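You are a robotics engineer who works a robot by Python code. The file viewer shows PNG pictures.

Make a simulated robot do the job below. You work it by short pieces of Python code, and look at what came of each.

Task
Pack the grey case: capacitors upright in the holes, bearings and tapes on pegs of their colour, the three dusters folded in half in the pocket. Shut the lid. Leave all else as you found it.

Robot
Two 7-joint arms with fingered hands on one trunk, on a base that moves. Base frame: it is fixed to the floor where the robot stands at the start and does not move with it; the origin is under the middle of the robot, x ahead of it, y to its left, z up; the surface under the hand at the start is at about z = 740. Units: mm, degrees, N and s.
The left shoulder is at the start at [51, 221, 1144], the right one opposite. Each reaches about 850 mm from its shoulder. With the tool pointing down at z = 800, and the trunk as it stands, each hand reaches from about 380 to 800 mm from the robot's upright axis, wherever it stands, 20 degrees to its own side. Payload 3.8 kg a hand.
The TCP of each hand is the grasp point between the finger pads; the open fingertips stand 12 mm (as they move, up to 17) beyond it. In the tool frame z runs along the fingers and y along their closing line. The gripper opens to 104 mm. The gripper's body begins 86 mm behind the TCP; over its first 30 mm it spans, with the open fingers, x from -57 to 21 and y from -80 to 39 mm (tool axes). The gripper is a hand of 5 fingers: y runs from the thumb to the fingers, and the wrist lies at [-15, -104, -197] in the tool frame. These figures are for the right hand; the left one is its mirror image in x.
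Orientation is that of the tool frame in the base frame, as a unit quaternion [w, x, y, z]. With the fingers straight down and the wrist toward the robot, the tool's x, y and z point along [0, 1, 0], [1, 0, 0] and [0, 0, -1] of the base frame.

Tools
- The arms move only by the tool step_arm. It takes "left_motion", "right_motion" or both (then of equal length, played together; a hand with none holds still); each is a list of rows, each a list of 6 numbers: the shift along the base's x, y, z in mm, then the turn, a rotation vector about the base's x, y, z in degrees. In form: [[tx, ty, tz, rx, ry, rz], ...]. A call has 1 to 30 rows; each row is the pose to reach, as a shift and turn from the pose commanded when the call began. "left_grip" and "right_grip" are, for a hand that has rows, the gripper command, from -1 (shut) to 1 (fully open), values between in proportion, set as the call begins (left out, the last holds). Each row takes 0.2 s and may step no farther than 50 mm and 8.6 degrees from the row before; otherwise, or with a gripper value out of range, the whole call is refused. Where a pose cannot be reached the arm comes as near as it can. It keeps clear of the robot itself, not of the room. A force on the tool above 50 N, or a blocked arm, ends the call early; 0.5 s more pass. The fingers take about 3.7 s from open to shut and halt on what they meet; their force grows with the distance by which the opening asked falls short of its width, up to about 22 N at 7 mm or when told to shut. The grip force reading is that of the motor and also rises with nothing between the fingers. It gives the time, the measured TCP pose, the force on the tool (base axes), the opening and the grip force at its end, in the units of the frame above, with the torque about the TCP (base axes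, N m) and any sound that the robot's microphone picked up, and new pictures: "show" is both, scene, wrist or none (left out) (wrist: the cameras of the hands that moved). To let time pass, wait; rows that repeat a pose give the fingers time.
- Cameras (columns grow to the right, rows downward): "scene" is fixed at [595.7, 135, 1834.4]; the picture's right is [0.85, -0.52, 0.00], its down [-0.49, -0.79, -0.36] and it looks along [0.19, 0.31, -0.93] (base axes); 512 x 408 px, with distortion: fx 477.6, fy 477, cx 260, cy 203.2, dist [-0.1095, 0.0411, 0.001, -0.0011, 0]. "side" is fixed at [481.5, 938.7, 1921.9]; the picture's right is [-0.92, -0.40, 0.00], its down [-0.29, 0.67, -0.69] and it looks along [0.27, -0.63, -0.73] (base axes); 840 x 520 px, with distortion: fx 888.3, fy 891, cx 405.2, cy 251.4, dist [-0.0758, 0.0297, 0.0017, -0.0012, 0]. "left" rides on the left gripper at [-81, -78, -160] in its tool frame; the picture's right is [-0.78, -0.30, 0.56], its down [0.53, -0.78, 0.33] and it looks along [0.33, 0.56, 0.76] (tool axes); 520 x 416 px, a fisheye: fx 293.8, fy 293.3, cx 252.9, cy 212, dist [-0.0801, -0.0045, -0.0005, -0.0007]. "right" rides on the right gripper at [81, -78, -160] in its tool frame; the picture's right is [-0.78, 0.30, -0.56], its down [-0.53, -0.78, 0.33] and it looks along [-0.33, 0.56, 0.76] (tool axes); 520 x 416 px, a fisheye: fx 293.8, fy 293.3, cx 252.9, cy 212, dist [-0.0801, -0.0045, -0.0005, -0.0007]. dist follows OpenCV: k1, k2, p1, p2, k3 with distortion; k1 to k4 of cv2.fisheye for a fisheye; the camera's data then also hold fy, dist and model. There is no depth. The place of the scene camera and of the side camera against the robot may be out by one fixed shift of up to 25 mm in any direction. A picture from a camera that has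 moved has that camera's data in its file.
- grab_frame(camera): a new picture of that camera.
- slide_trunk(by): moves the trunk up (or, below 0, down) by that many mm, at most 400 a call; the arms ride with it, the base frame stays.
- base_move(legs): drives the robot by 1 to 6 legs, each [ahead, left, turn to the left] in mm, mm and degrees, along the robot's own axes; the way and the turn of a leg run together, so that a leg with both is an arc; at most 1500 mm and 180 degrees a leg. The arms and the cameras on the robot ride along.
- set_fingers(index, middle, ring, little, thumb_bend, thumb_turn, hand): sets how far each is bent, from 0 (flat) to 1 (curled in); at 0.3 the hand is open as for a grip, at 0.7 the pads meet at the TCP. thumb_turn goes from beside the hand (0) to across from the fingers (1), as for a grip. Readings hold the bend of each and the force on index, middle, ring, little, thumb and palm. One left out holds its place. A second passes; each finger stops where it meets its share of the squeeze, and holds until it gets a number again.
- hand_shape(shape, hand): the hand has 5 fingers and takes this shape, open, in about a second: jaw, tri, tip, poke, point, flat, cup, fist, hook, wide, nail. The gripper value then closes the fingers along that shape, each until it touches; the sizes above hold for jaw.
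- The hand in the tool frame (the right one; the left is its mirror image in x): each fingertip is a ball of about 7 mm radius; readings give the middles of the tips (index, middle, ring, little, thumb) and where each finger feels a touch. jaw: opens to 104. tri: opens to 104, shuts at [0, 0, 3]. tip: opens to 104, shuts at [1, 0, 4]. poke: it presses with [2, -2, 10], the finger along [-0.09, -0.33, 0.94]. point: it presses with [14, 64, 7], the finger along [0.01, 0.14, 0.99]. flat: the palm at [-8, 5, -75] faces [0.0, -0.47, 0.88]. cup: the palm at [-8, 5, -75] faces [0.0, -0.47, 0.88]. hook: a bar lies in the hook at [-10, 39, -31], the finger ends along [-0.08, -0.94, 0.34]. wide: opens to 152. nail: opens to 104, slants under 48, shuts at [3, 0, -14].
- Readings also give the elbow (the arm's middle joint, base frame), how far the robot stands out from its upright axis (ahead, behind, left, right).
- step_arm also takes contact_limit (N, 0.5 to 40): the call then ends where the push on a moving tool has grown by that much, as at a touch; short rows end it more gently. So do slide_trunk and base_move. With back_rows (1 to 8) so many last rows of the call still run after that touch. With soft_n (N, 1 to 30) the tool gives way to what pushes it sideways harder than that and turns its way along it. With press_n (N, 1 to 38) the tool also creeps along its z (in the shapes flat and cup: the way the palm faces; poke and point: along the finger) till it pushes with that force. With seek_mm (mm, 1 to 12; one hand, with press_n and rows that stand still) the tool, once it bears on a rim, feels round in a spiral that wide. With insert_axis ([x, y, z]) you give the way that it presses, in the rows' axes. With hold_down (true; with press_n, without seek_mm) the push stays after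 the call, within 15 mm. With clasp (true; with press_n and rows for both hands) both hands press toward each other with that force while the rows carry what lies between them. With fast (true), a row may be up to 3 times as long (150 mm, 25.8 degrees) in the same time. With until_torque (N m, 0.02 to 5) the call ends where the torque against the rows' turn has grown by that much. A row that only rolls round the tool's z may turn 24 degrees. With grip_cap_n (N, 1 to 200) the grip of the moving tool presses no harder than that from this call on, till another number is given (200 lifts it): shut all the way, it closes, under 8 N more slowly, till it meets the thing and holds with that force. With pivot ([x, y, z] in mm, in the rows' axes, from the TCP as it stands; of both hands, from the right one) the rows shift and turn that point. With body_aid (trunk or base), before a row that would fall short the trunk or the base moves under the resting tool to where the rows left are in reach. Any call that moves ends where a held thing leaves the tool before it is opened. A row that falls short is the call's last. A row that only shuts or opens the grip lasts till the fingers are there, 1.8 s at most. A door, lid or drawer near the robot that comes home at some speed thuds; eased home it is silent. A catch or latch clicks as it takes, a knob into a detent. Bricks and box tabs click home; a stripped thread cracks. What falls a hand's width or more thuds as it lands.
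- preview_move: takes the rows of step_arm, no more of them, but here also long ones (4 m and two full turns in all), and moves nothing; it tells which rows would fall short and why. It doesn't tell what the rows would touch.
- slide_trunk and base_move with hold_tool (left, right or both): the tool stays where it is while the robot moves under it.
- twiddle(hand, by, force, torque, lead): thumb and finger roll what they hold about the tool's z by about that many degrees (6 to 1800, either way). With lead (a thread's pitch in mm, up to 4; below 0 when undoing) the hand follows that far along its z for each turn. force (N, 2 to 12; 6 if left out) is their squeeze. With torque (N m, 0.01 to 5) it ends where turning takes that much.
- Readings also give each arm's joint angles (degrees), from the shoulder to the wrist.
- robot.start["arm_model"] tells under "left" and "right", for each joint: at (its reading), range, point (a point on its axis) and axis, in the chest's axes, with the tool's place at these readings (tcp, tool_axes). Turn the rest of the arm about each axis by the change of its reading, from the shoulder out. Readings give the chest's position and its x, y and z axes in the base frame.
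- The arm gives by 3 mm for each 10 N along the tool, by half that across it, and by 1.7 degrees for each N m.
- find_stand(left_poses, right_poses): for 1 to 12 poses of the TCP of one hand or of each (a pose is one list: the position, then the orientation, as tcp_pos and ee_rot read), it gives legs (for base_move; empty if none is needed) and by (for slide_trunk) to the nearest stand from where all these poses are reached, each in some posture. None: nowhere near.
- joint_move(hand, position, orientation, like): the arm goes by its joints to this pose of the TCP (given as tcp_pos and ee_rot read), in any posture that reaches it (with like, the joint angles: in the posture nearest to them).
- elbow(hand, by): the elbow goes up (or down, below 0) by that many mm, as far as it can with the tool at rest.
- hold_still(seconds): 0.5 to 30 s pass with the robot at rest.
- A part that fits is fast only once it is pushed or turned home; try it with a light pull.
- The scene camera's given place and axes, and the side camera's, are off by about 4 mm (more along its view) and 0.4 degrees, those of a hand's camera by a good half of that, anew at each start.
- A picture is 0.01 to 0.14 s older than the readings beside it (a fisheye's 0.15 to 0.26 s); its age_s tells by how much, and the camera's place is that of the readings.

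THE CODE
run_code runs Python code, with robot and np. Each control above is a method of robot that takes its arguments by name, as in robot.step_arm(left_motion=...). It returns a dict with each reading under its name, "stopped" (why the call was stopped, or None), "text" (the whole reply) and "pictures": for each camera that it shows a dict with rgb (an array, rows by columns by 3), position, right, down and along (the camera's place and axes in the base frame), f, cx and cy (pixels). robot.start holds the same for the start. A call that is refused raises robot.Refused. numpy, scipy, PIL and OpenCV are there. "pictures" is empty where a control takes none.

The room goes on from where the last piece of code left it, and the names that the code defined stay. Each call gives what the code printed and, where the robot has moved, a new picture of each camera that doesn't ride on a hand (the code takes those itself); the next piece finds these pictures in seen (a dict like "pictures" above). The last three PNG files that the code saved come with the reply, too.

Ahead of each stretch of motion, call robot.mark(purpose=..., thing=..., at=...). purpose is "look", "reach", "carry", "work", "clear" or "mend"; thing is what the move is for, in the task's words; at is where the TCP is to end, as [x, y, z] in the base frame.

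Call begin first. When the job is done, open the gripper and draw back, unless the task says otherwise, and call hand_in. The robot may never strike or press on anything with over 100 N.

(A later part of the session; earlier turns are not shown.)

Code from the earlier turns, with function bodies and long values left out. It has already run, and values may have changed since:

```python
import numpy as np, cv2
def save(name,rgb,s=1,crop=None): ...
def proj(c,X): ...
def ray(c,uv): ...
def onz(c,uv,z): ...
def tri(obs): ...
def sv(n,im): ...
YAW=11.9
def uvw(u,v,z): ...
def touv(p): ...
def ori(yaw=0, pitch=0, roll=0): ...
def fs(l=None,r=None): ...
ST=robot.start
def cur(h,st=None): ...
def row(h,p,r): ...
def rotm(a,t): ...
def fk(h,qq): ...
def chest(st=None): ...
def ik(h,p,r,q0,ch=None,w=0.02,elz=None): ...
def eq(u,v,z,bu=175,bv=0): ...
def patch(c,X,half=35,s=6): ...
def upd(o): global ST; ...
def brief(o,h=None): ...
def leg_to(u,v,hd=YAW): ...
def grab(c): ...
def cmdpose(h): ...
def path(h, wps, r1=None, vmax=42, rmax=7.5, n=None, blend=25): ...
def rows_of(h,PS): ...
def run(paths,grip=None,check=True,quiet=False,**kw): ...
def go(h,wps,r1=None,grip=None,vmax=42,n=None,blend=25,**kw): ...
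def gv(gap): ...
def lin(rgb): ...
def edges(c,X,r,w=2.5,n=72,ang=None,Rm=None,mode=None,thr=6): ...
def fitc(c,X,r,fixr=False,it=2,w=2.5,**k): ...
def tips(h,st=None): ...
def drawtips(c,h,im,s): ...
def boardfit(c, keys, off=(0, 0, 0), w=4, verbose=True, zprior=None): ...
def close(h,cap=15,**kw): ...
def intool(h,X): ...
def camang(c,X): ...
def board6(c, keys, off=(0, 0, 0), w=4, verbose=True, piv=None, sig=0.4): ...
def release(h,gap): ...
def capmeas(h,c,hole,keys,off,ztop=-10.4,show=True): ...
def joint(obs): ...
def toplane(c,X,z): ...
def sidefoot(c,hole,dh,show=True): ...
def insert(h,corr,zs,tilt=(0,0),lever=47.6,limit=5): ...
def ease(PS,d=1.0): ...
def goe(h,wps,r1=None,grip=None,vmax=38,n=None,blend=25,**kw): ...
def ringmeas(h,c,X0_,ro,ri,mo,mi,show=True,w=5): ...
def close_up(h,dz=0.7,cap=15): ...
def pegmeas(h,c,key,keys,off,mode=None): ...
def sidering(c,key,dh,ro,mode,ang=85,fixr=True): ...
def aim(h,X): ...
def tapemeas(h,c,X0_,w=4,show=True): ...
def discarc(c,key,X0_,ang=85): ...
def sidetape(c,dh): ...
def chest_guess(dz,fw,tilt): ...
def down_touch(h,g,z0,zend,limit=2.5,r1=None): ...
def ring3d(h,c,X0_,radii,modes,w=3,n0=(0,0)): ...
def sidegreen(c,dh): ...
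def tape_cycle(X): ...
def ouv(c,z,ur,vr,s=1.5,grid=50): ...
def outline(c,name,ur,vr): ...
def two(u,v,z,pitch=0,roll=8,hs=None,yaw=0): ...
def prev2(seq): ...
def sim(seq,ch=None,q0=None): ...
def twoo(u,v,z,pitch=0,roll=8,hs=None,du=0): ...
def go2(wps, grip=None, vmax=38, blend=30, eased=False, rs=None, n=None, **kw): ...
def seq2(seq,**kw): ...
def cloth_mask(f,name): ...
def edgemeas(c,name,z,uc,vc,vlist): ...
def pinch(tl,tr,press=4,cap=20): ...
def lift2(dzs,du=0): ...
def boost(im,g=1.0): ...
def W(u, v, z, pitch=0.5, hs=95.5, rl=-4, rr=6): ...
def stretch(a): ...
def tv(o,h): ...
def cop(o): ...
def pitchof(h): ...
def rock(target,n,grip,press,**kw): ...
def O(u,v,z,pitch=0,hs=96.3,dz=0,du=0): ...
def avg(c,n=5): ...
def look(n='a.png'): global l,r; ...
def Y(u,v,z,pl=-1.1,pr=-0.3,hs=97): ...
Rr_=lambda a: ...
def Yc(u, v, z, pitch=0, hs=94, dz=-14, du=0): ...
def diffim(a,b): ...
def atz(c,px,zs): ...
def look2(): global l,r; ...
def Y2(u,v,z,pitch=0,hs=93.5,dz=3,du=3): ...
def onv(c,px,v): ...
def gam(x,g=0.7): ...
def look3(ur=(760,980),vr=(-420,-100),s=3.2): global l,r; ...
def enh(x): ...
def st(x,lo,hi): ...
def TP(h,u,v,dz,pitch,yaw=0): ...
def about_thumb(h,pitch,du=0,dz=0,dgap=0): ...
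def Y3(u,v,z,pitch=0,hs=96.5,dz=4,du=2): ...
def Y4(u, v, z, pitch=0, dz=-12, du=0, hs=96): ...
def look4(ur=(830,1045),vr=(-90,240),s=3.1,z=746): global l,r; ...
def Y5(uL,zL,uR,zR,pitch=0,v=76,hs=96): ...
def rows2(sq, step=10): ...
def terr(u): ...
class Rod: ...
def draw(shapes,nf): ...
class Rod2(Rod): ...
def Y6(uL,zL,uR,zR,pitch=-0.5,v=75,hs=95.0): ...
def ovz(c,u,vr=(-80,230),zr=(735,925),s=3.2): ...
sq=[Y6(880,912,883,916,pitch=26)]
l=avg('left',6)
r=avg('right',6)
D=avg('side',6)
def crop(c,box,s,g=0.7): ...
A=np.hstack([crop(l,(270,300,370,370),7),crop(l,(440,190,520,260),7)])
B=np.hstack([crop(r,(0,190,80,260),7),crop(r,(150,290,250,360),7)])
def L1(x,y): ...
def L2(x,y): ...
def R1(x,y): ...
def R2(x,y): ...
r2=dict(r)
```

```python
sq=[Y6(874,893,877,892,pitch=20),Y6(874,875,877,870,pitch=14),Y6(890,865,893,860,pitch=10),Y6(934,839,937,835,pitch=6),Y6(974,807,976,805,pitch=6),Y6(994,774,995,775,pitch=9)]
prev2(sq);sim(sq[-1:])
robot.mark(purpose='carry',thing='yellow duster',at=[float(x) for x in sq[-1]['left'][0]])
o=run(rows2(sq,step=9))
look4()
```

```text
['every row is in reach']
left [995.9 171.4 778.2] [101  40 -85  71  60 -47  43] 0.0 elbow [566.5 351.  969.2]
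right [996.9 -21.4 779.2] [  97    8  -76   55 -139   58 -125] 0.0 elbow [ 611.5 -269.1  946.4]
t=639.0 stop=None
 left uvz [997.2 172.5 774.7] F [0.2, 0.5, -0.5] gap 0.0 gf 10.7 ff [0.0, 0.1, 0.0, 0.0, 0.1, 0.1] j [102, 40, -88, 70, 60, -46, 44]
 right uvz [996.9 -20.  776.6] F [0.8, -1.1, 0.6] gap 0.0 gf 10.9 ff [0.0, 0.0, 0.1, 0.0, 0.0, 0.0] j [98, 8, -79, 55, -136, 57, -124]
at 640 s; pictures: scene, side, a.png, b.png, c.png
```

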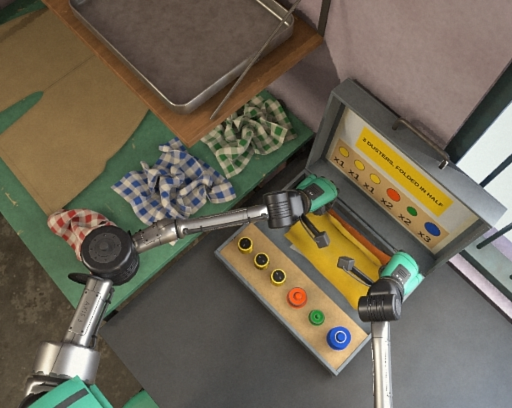

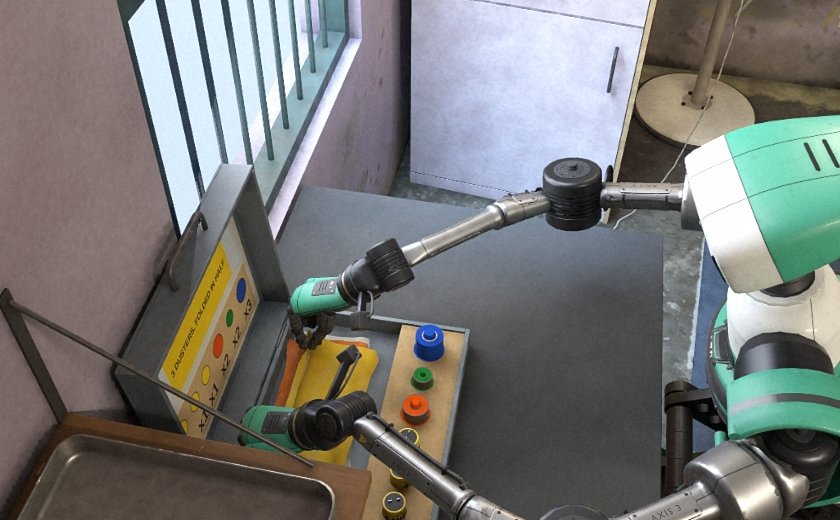

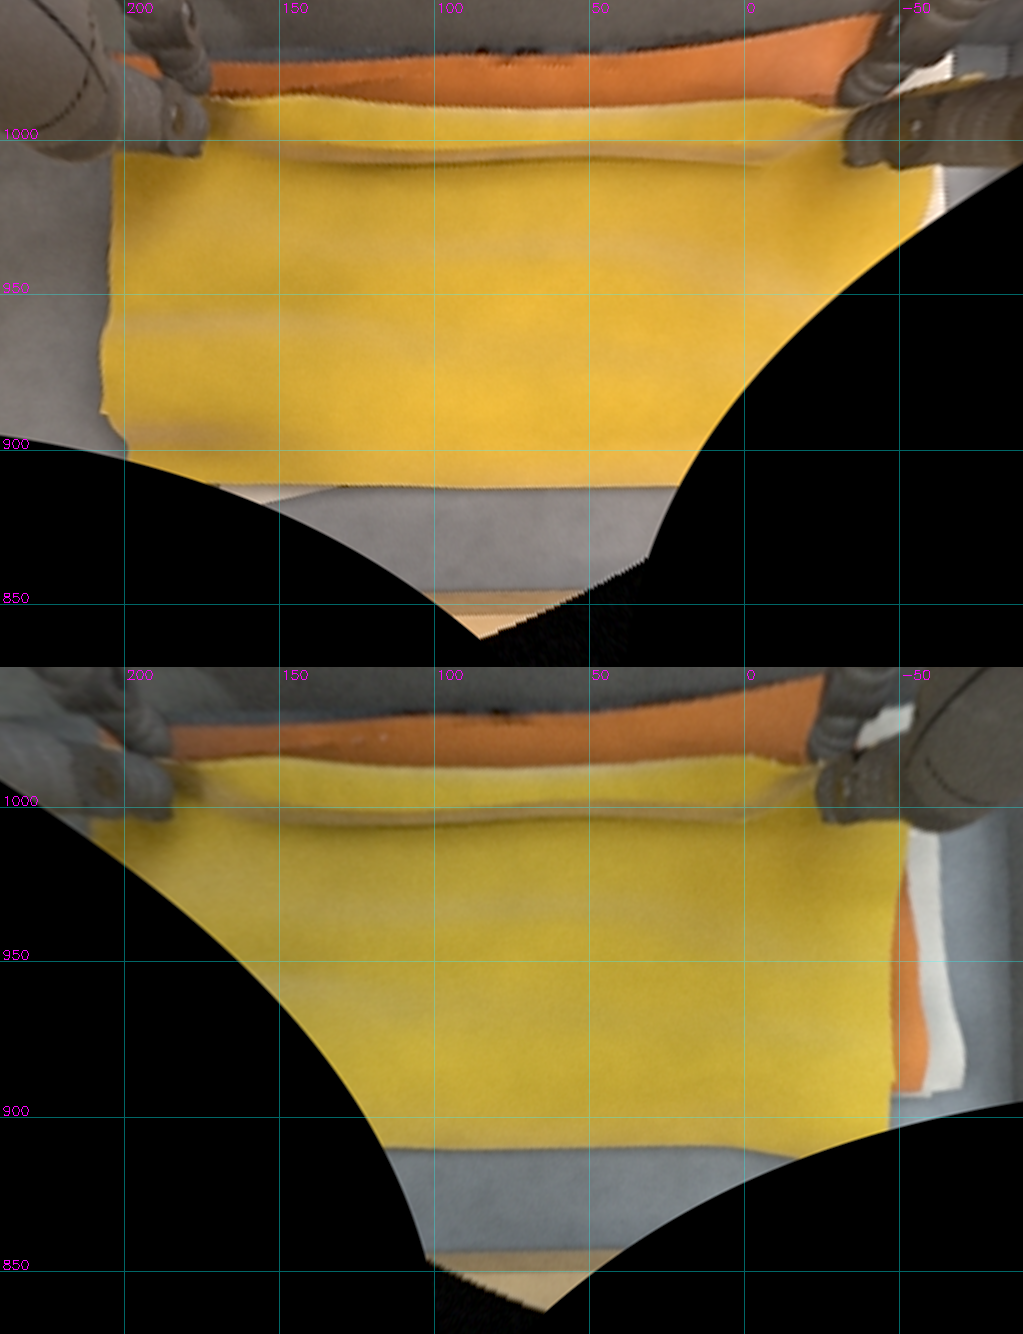

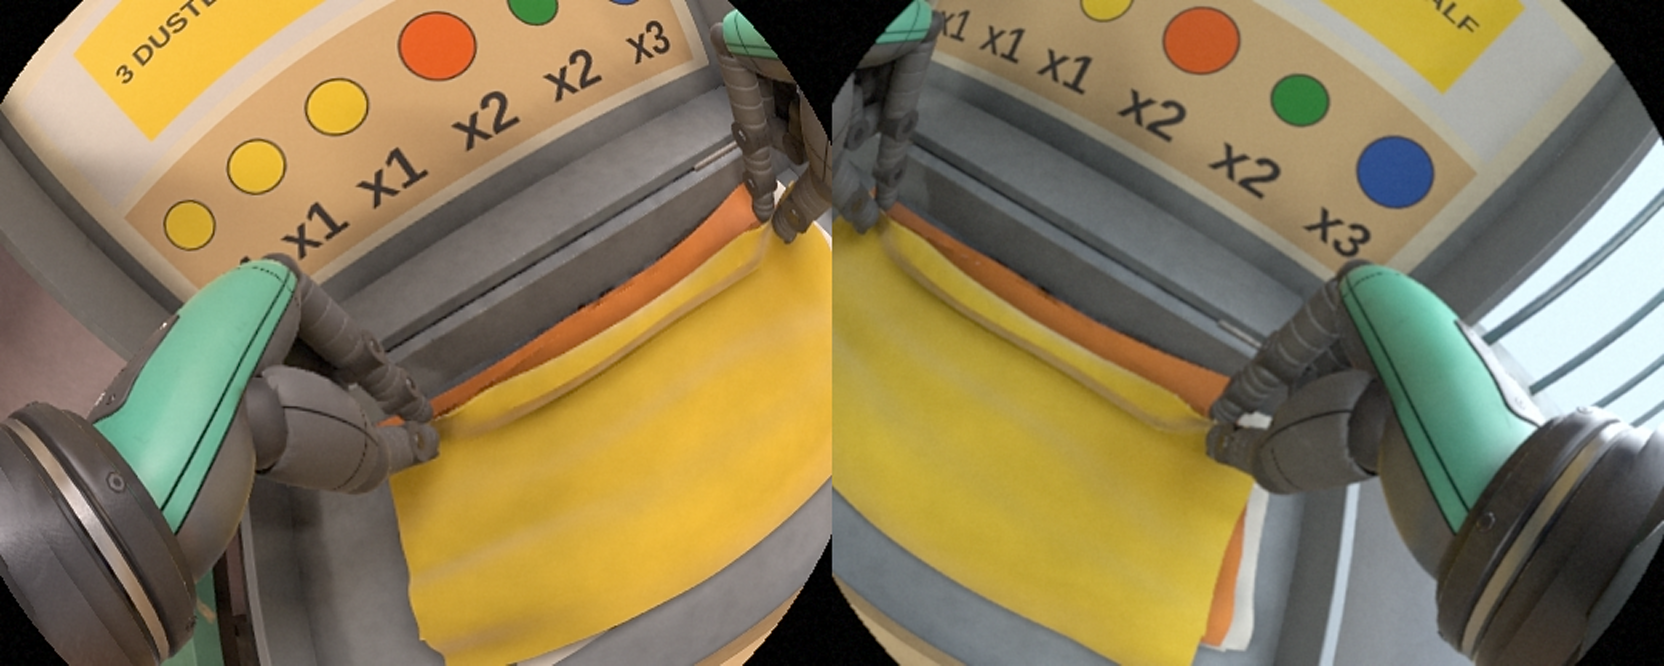

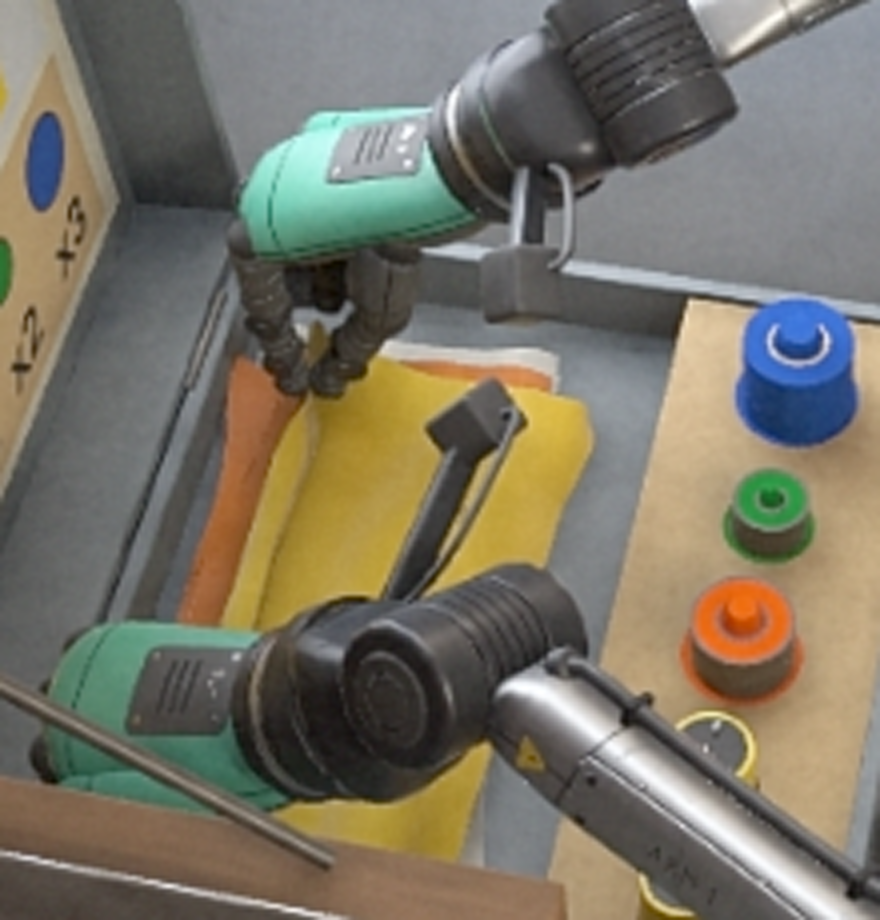

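```python
D=avg('side',6);S=avg('scene',6);r=avg('right',4);l=avg('left',4)
sv('a.png',np.hstack([crop(D,(335,325,395,395),10,0.8),crop(S,(335,270,395,340),10,0.8)]))
sv('b.png',np.hstack([crop(r,(180,330,290,416),6,0.8),crop(l,(230,330,340,416),6,0.8)]))
im,_,_=ouv(D,748,(850,1040),(-90,240),3.1);im2,_,_=ouv(S,748,(850,1040),(-90,240),3.1)
sv('c.png',np.vstack([gam(im,0.8),gam(im2,0.8)]))
```

```text
at 640 s; pictures: a.png, b.png, c.png
```

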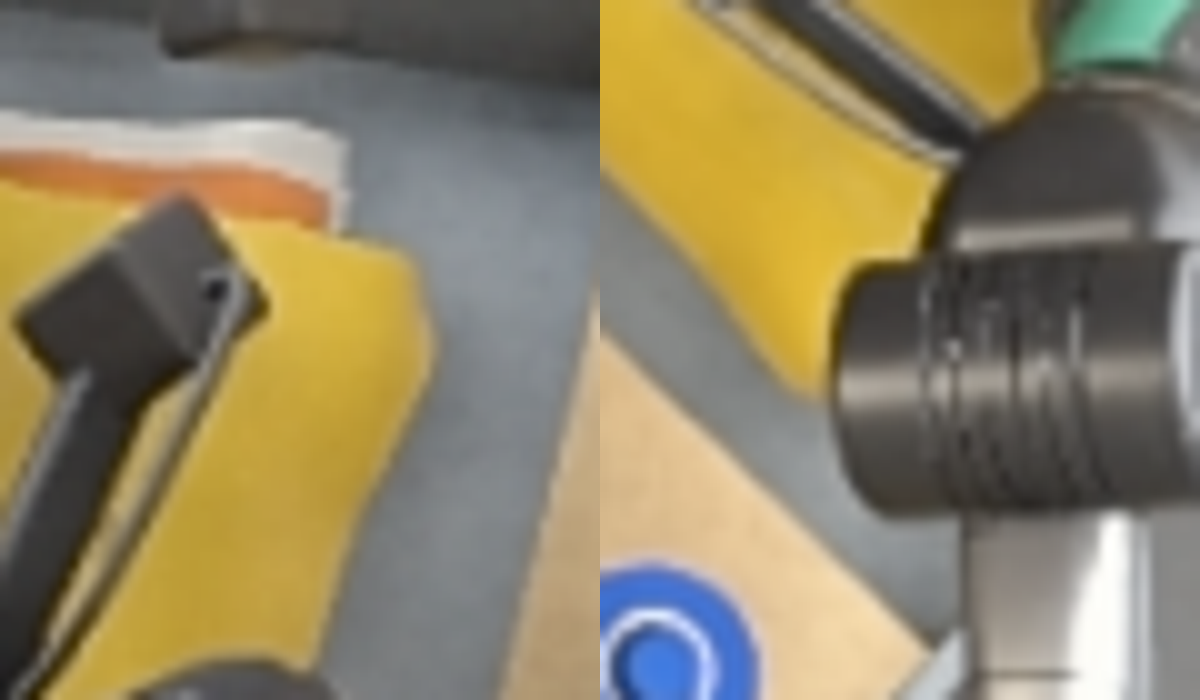

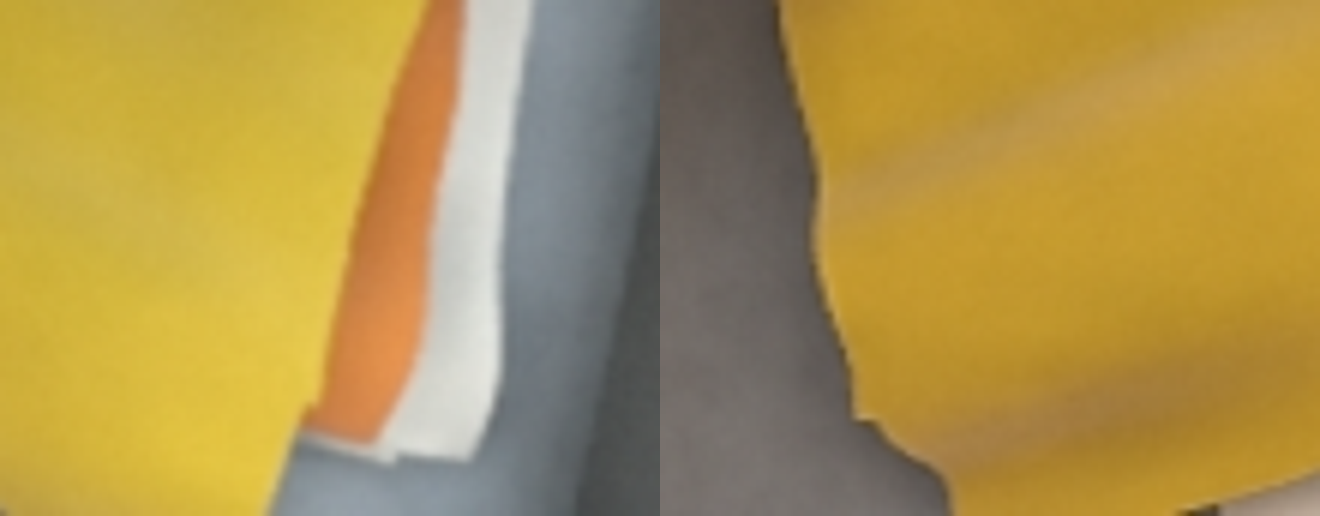

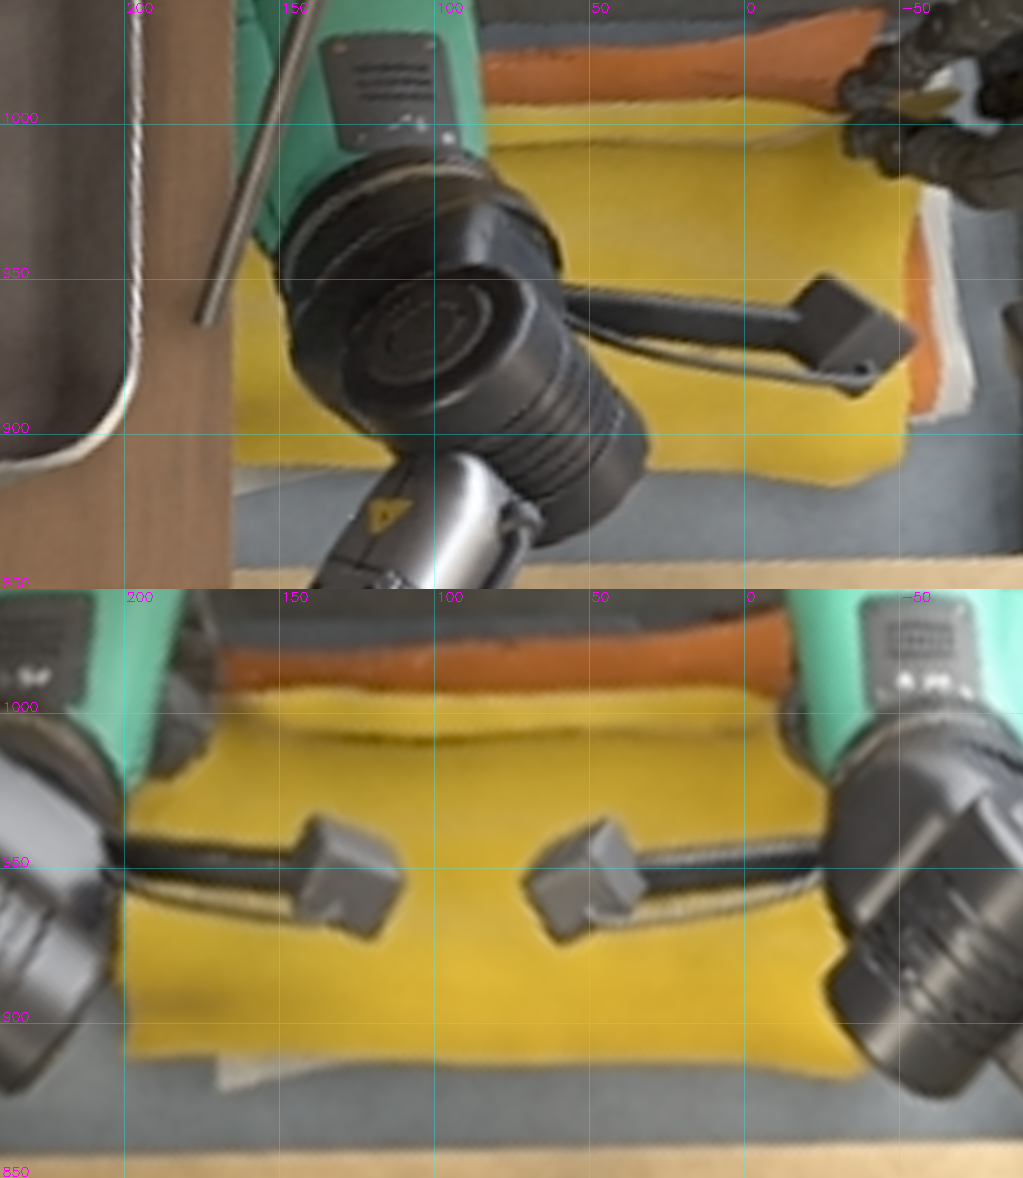

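```python
sq=[Y6(994,768,995,770,pitch=11)]
robot.mark(purpose='carry',thing='yellow duster',at=[float(x) for x in sq[-1]['left'][0]])
o=run(rows2(sq,step=4))
robot.mark(purpose='clear',thing='yellow duster',at=[float(x) for x in Y6(990,806,990,809,pitch=11)['left'][0]])
PS={h:[sq[-1][h]]*3 for h in('left','right')}
o=run(PS,grip=gv(15))
o=run(rows2([Y6(994,785,995,787,pitch=11),Y6(990,806,990,809,pitch=11)],step=9))
look4()
```

```text
t=641.1 stop=None
 left uvz [997.  172.1 769.3] F [0.1, 0.5, -0.4] gap 0.0 gf 11.6 ff [0.0, 0.0, 0.1, 0.1, 0.1, 0.1] j [101, 41, -88, 72, 57, -44, 46]
 right uvz [996.4 -20.8 772.4] F [1.0, -0.9, 0.6] gap 0.0 gf 11.1 ff [0.1, 0.0, 0.1, 0.0, 0.0, 0.0] j [97, 9, -78, 58, -140, 56, -122]
t=642.4 stop=None
 left uvz [997.1 171.9 769.5] F [0.1, 0.5, -0.5] gap 17.7 gf 0.0 ff [0.1, 0.0, 0.1, 0.0, 0.0, 0.0] j [101, 41, -88, 72, 57, -44, 46]
 right uvz [997.  -20.6 772.8] F [0.5, -0.8, -0.2] gap 16.1 gf 0.1 ff [0.0, 0.0, 0.0, 0.0, 0.0, 0.1] j [97, 9, -78, 57, -140, 56, -122]
t=644.5 stop=None
 left uvz [992.9 172.1 807.3] F [0.4, 0.7, -0.8] gap 17.7 gf 0.0 ff [0.1, 0.0, 0.0, 0.0, 0.0, 0.0] j [105, 42, -88, 75, 60, -47, 46]
 right uvz [992.2 -21.4 811.6] F [0.3, -0.9, 0.3] gap 16.1 gf 0.0 ff [0.1, 0.0, 0.0, 0.1, 0.0, 0.0] j [100, 11, -77, 61, -138, 60, -123]
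at 645 s; pictures: scene, side, a.png, b.png, c.png
```

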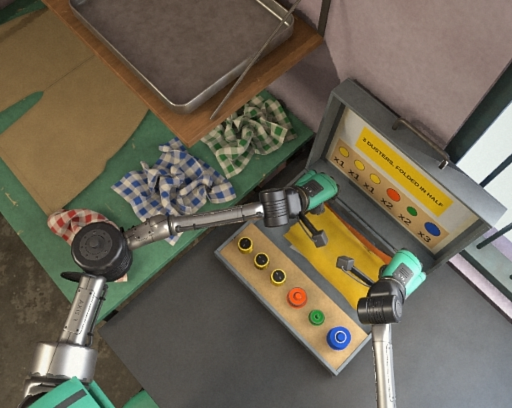

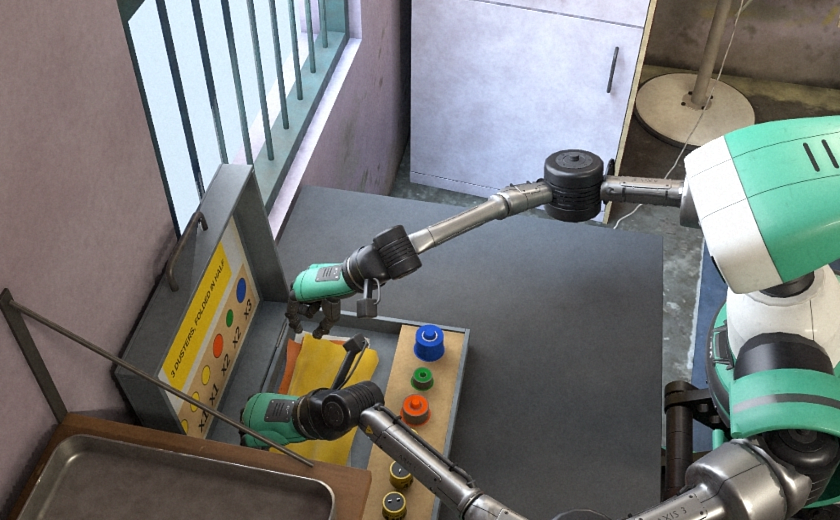

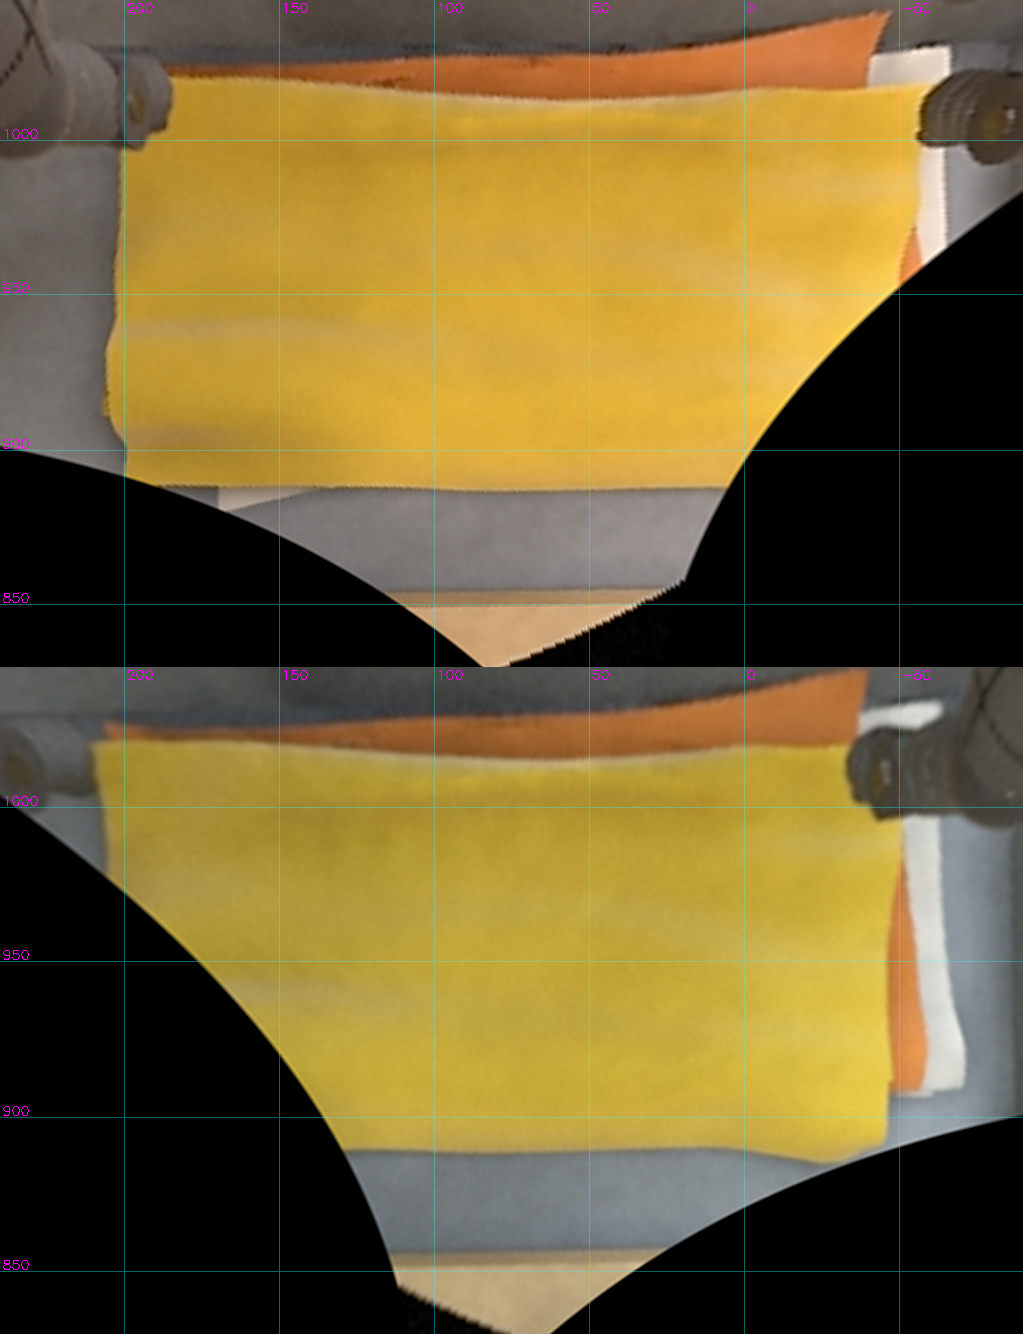

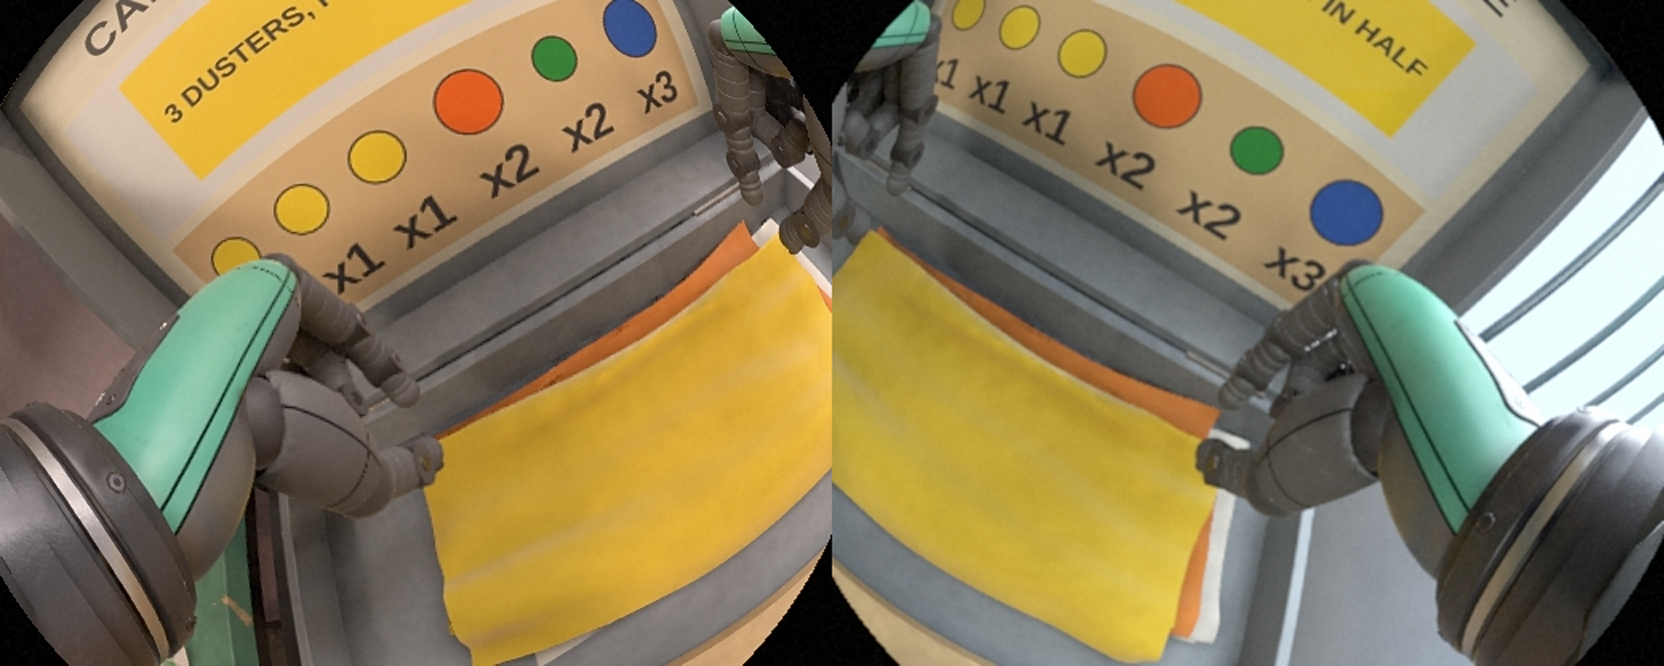

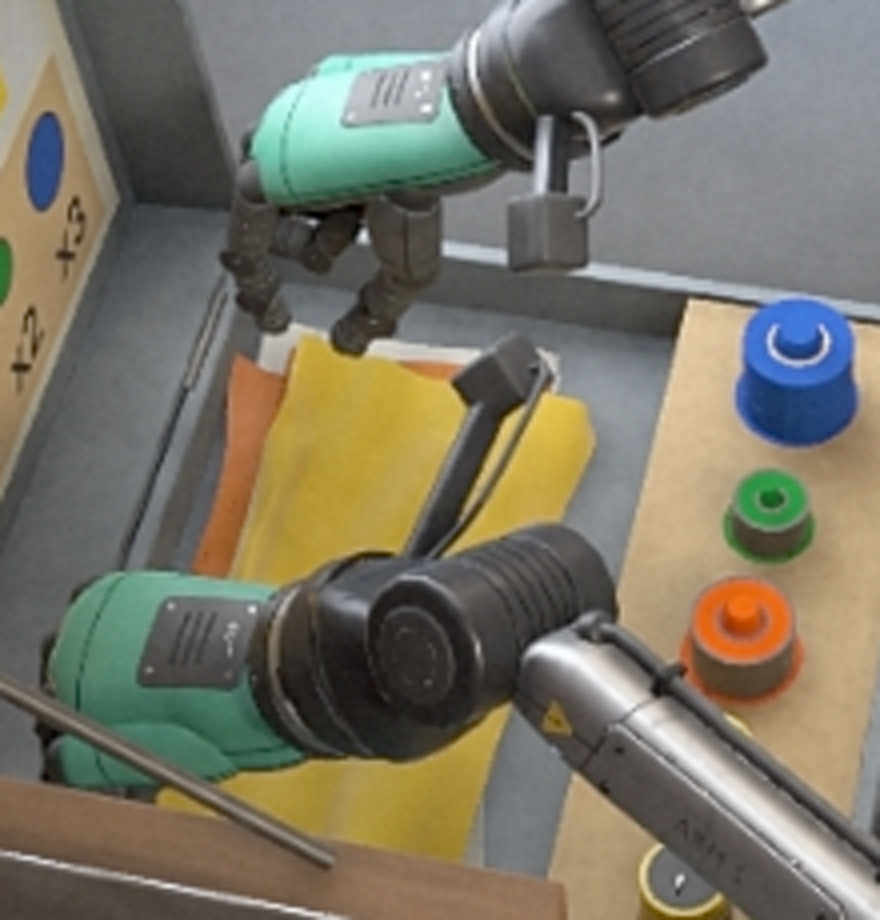

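```python
D=avg('side',6);S=avg('scene',6);l=avg('left',4);r=avg('right',4)
sv('a.png',np.hstack([crop(D,(140,180,240,310),7,0.7),crop(S,(380,100,470,190),10.1,0.7)[:909].repeat(1,0)[:909][np.r_[0:909,908]]]))
sv('b.png',np.hstack([crop(l,(400,60,520,170),6,0.7),crop(r,(190,170,310,280),6,0.7)]))
print(ST['chest'] if 'chest' in ST else [k for k in ST if 'chest' in k or 'base' in k or 'trunk' in k])
print([ (j['at'],j['range']) for j in robot.start['arm_model']['left']['joints']] if 'joints' in robot.start['arm_model']['left'] else robot.start['arm_model']['left'])
```

```text
['trunk travel left (down, up)', 'chest position', 'chest axes']
{'at': [23.56, 68.22, 23.4, 117.75, 72.53, -99.73, 17.94], 'range': [[-66.0, 170.0], [-23.0, 147.0], [-147.0, 147.0], [2.0, 144.0], [-164.0, 164.0], [-115.0, 115.0], [-172.0, 172.0]], 'point': [[39.7, 152.0, 0.2], [39.7, 221.0, 0.2], [52.7, 302.3, -29.5], [103.5, 496.5, -78.2], [174.1, 491.2, 4.7], [295.7, 423.8, 179.2], [334.4, 423.5, 140.2]], 'axis': [[0.0, -1.0, -0.0001], [0.9166, 0.0, 0.3999], [-0.1484, -0.9286, 0.3401], [0.7049, -0.3405, -0.6223], [-0.5448, 0.3019, -0.7823], [-0.2217, -0.9516, -0.2129], [-0.705, 0.0056, 0.7092]], 'slides': [False, False, False, False, False, False, False], 'tcp': [425.9, 407.6, -1.9], 'tool_axes': [[0.0033, 1.0, -0.0045], [0.9907, -0.0027, 0.1362], [0.1362, -0.0049, -0.9907]]}
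at 645 s; pictures: a.png, b.png
```

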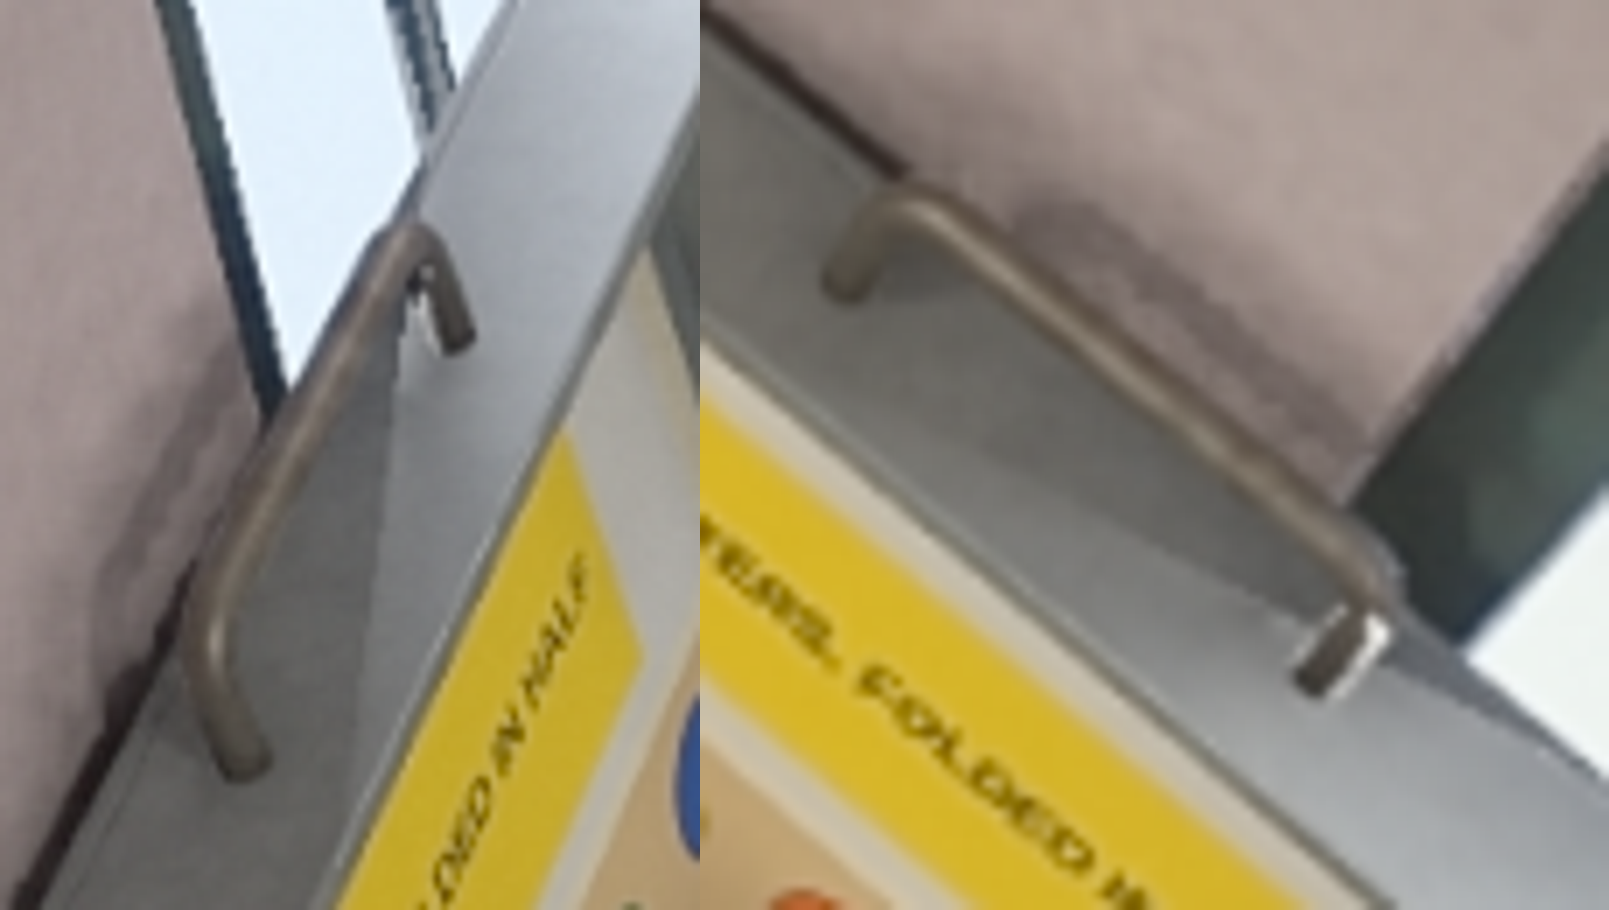

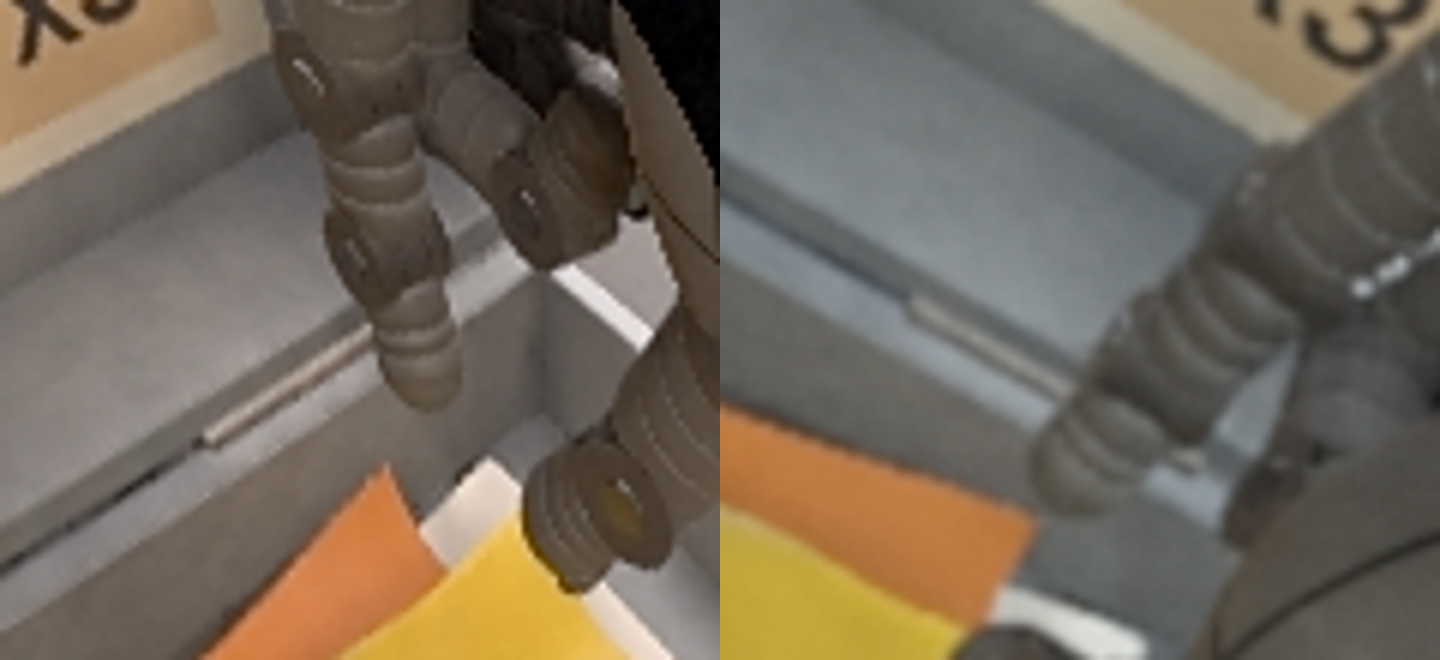

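```python
def SD(x,y): return (140+(x+.5)/7-.5,180+(y+.5)/7-.5)
def SC(x,y): return (380+(x-700+.5)/10.1-.5,100+(y+.5)/10.1-.5)
for nm,a,b in[('foot L',SD(245,765),SC(843,283)),('foot R',SD(455,338),SC(1315,680)),('bend L',SD(195,625),SC(897,182)),('bend R',SD(412,215),SC(1395,595))]:
    X,e=tri([(D,a),(S,b)]);print(nm,touv(X),e)
hl=(400+207/6-.42,60+440/6-.42);hr=(190+(912-720)/6-.42,170+302/6-.42)
X,e=tri([(l,hl),(r,hr)]);print('hinge',touv(X),e)
r2=dict(r);r2['position']=np.array(r['position'])-uvw(2,6,4)
X,e=tri([(l,hl),(r2,hr)]);print('hinge L frame',touv(X),e, proj(D,X))
for z in(774,778,782): print(z,touv(onz(l,hl,z)) if onz(l,hl,z)[0]<1100 else None, onz(l,hl,z), onz(r,hr,z))
print(ST['trunk travel left (down, up)'],touv(np.array(ST['chest position'])),ST['chest axes'])
sv('a.png',crop(D,(230,280,330,460),5.5,0.7))
```

```text
foot L [1098.8  145.3 1070.4] [array([0.2, 0.2]), array([ 0.2, -0. ])]
foot R [1099.6   35.3 1070.9] [array([0.2, 0.3]), array([ 0.2, -0.1])]
bend L [1100.3  144.9 1105.9] [array([1. , 0.8]), array([ 0.7, -0.5])]
bend R [1103.3   34.2 1101.5] [array([0.3, 0.3]), array([ 0.3, -0.1])]
hinge [1035.5    1.   786.2] [array([-1.4, -2.7]), array([-1.7,  2.5])]
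hinge L frame [1047.1   -8.3  769.8] [array([-0.2, -0.5]), array([-0.3,  0.4])] [[275.1 346.9]]
Traceback (most recent call last):
  File "code225", line 9, in <module>
    for z in(774,778,782): print(z,touv(onz(l,hl,z)) if onz(l,hl,z)[0]<1100 else None, onz(l,hl,z), onz(r,hr,z))
                                                        ^^^^^^^^^^^^^^^^^^^
ValueError: The truth value of an array with more than one element is ambiguous. Use a.any() or a.all()
at 645 s; pictures: none, as the robot has not moved
```

```python
for z in(774,778,782): print(z,touv(onz(l,hl,z)[0]),touv(onz(r,hr,z)[0]))
print(ST['trunk travel left (down, up)'],touv(np.array(ST['chest position'])),ST['chest axes'])
sv('a.png',crop(D,(230,280,330,460),5.5,0.7))
def arc(th,H=(1040,778),B=(1101,1103),v=90):
    d=np.array(B)-H;R_=np.hypot(*d);a0=np.degrees(np.arctan2(d[1],-d[0]));a=np.radians(a0-(96.5-th))
    return uvw(H[0]-R_*np.cos(a),v,H[1]+R_*np.sin(a))
cp,cR=chest()
for dz in(0,60,120):
  print('trunk',dz)
  for p0,p1 in((50,55),):
    qq=np.array(ST['left_joint angles'])
    for th in(96.5,80,60,40,20,0):
        p=arc(th);rr=ori(YAW,p1+(p0-p1)*th/96.5,0)
        qq,e,L=ik('left',p,rr,qq,(cp+[0,0,dz],cR));print(th,touv(p),np.round(qq).astype(int),round(e,1),'elbow',touv(L[3]),'wrist',touv(L[5]))
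```

```text
774 [1042.9   -5.4  774. ] [1049.6   -2.4  774. ]
778 [1039.4   -3.   778. ] [1046.    -1.5  778. ]
782 [1035.9   -0.5  782. ] [1042.5   -0.5  782. ]
[-99.0, 357.0] [ 286.6  -33.7 1012.9] [[0.9257, 0.1915, -0.3261], [-0.2026, 0.9793, -0.0001], [0.3194, 0.0661, 0.9453]]
trunk 0
96.5 [1101.   90. 1103.] [121  20 -84  52  29 -38  61] 0.0 elbow [ 603.   256.  1063.9] wrist [ 882.8  104.9 1149.8]
80 [1006.2   90.  1106.9] [122  36 -83  86  24 -54  69] 0.0 elbow [ 571.   335.9 1059. ] wrist [ 787.3  104.9 1150.5]
60 [ 895.7   90.  1075.5] [120  50 -82 116  19 -69  77] 0.0 elbow [ 530.7  391.8 1043.9] wrist [ 676.1  104.9 1115.1]
40 [ 802.7   90.  1008.2] [114  59 -86 139   9 -80  86] 0.0 elbow [ 499.2  422.6 1018.6] wrist [ 582.4  104.9 1043.9]
20 [738.2  90.  913.2] [ 119   49 -115  142  -11  -98  105] 40.6 elbow [ 537.   388.7 1023.2] wrist [547.6  73.4 928.6]
0 [710.2  90.  801.8] [ 108   48 -133  142  -35 -104  115] 8.0 elbow [536.6 388.9 974.5] wrist [492.5 100.9 820.9]
trunk 60
96.5 [1101.   90. 1103.] [114  22 -82  58  18 -38  68] 0.0 elbow [ 604.9  270.7 1088.7] wrist [ 882.8  104.9 1149.8]
80 [1006.2   90.  1106.9] [113  38 -81  91  15 -55  74] 0.0 elbow [ 571.8  344.4 1081.9] wrist [ 787.3  104.9 1150.5]
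60 [ 895.7   90.  1075.5] [109  51 -81 119   9 -69  81] 0.0 elbow [ 530.7  396.4 1066.4] wrist [ 676.1  104.9 1115.1]
40 [ 802.7   90.  1008.2] [102  60 -86 140  -4 -80  89] 0.0 elbow [ 498.   423.3 1040.1] wrist [ 582.4  104.9 1043.9]
20 [738.2  90.  913.2] [  97   56 -109  142  -30  -92  102] 19.1 elbow [ 506.9  412.1 1010.6] wrist [529.6  93.6 929.7]
0 [710.2  90.  801.8] [  85   53 -121  135  -48  -96  111] 0.0 elbow [499.8 403.8 967.3] wrist [488.7 104.9 829.4]
trunk 120
96.5 [1101.   90. 1103.] [107  24 -80  61   8 -38  75] 0.0 elbow [ 604.3  277.1 1114.4] wrist [ 882.8  104.9 1149.9]
80 [1006.2   90.  1106.9] [104  39 -79  93   5 -54  78] 0.0 elbow [ 569.9  348.3 1106.2] wrist [ 787.3  104.9 1150.5]
60 [ 895.7   90.  1075.5] [ 99  52 -80 120  -1 -68  84] 0.0 elbow [ 527.2  397.7 1090.4] wrist [ 676.1  104.9 1115.1]
40 [ 802.7   90.  1008.2] [ 90  59 -87 138 -17 -79  92] 0.0 elbow [ 492.7  421.3 1063.6] wrist [ 582.4  104.9 1043.9]
20 [738.2  90.  913.2] [  77   59 -100  139  -41  -86  101] 0.0 elbow [ 472.4  421.7 1023.2] wrist [517.3 104.9 944.8]
0 [710.2  90.  801.8] [  67   52 -109  124  -58  -90  112] 0.0 elbow [469.  398.9 976.8] wrist [488.7 104.9 829.4]
at 645 s; pictures: a.png
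```

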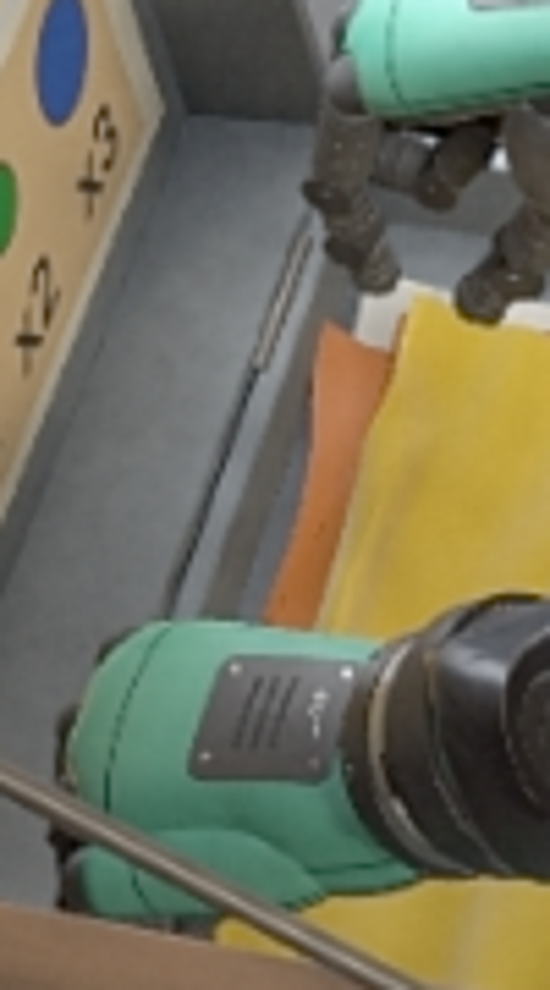

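```python
def vplane(c,p1,p2):
    n=np.cross(ray(c,p1)[0],ray(c,p2)[0]);n/=np.linalg.norm(n);return n,n@np.array(c['position'])
n1,d1=vplane(D,SD(157,5),SD(255,410));n2,d2=vplane(S,SC(1600,140),SC(1352,495))
for z in(1000,1100):
    xy=np.linalg.solve([n1[:2],n2[:2]],[d1-n1[2]*z,d2-n2[2]*z]);print('wall edge',touv(np.r_[xy,z]))
print(n1,n2)
sv('a.png',np.hstack([crop(D,(90,130,290,420),3.2,0.7)[:920],crop(S,(290,20,512,308),3.2,0.7)[:920]]))
for P in[(1039.4,-3,778),(1035.9,-.5,782),(1042.9,-5.4,774)]: print(P,proj(D,uvw(P[0]+2,P[1]+4,P[2])))
```

```text
wall edge [1136.4   52.6 1000. ]
wall edge [1134.    54.6 1100. ]
[0.7 0.7 0. ] [-0.3  0.9 -0. ]
(1039.4, -3, 778) [[276.2 348.9]]
(1035.9, -0.5, 782) [[277.6 349. ]]
(1042.9, -5.4, 774) [[274.8 348.9]]
at 645 s; pictures: a.png
```

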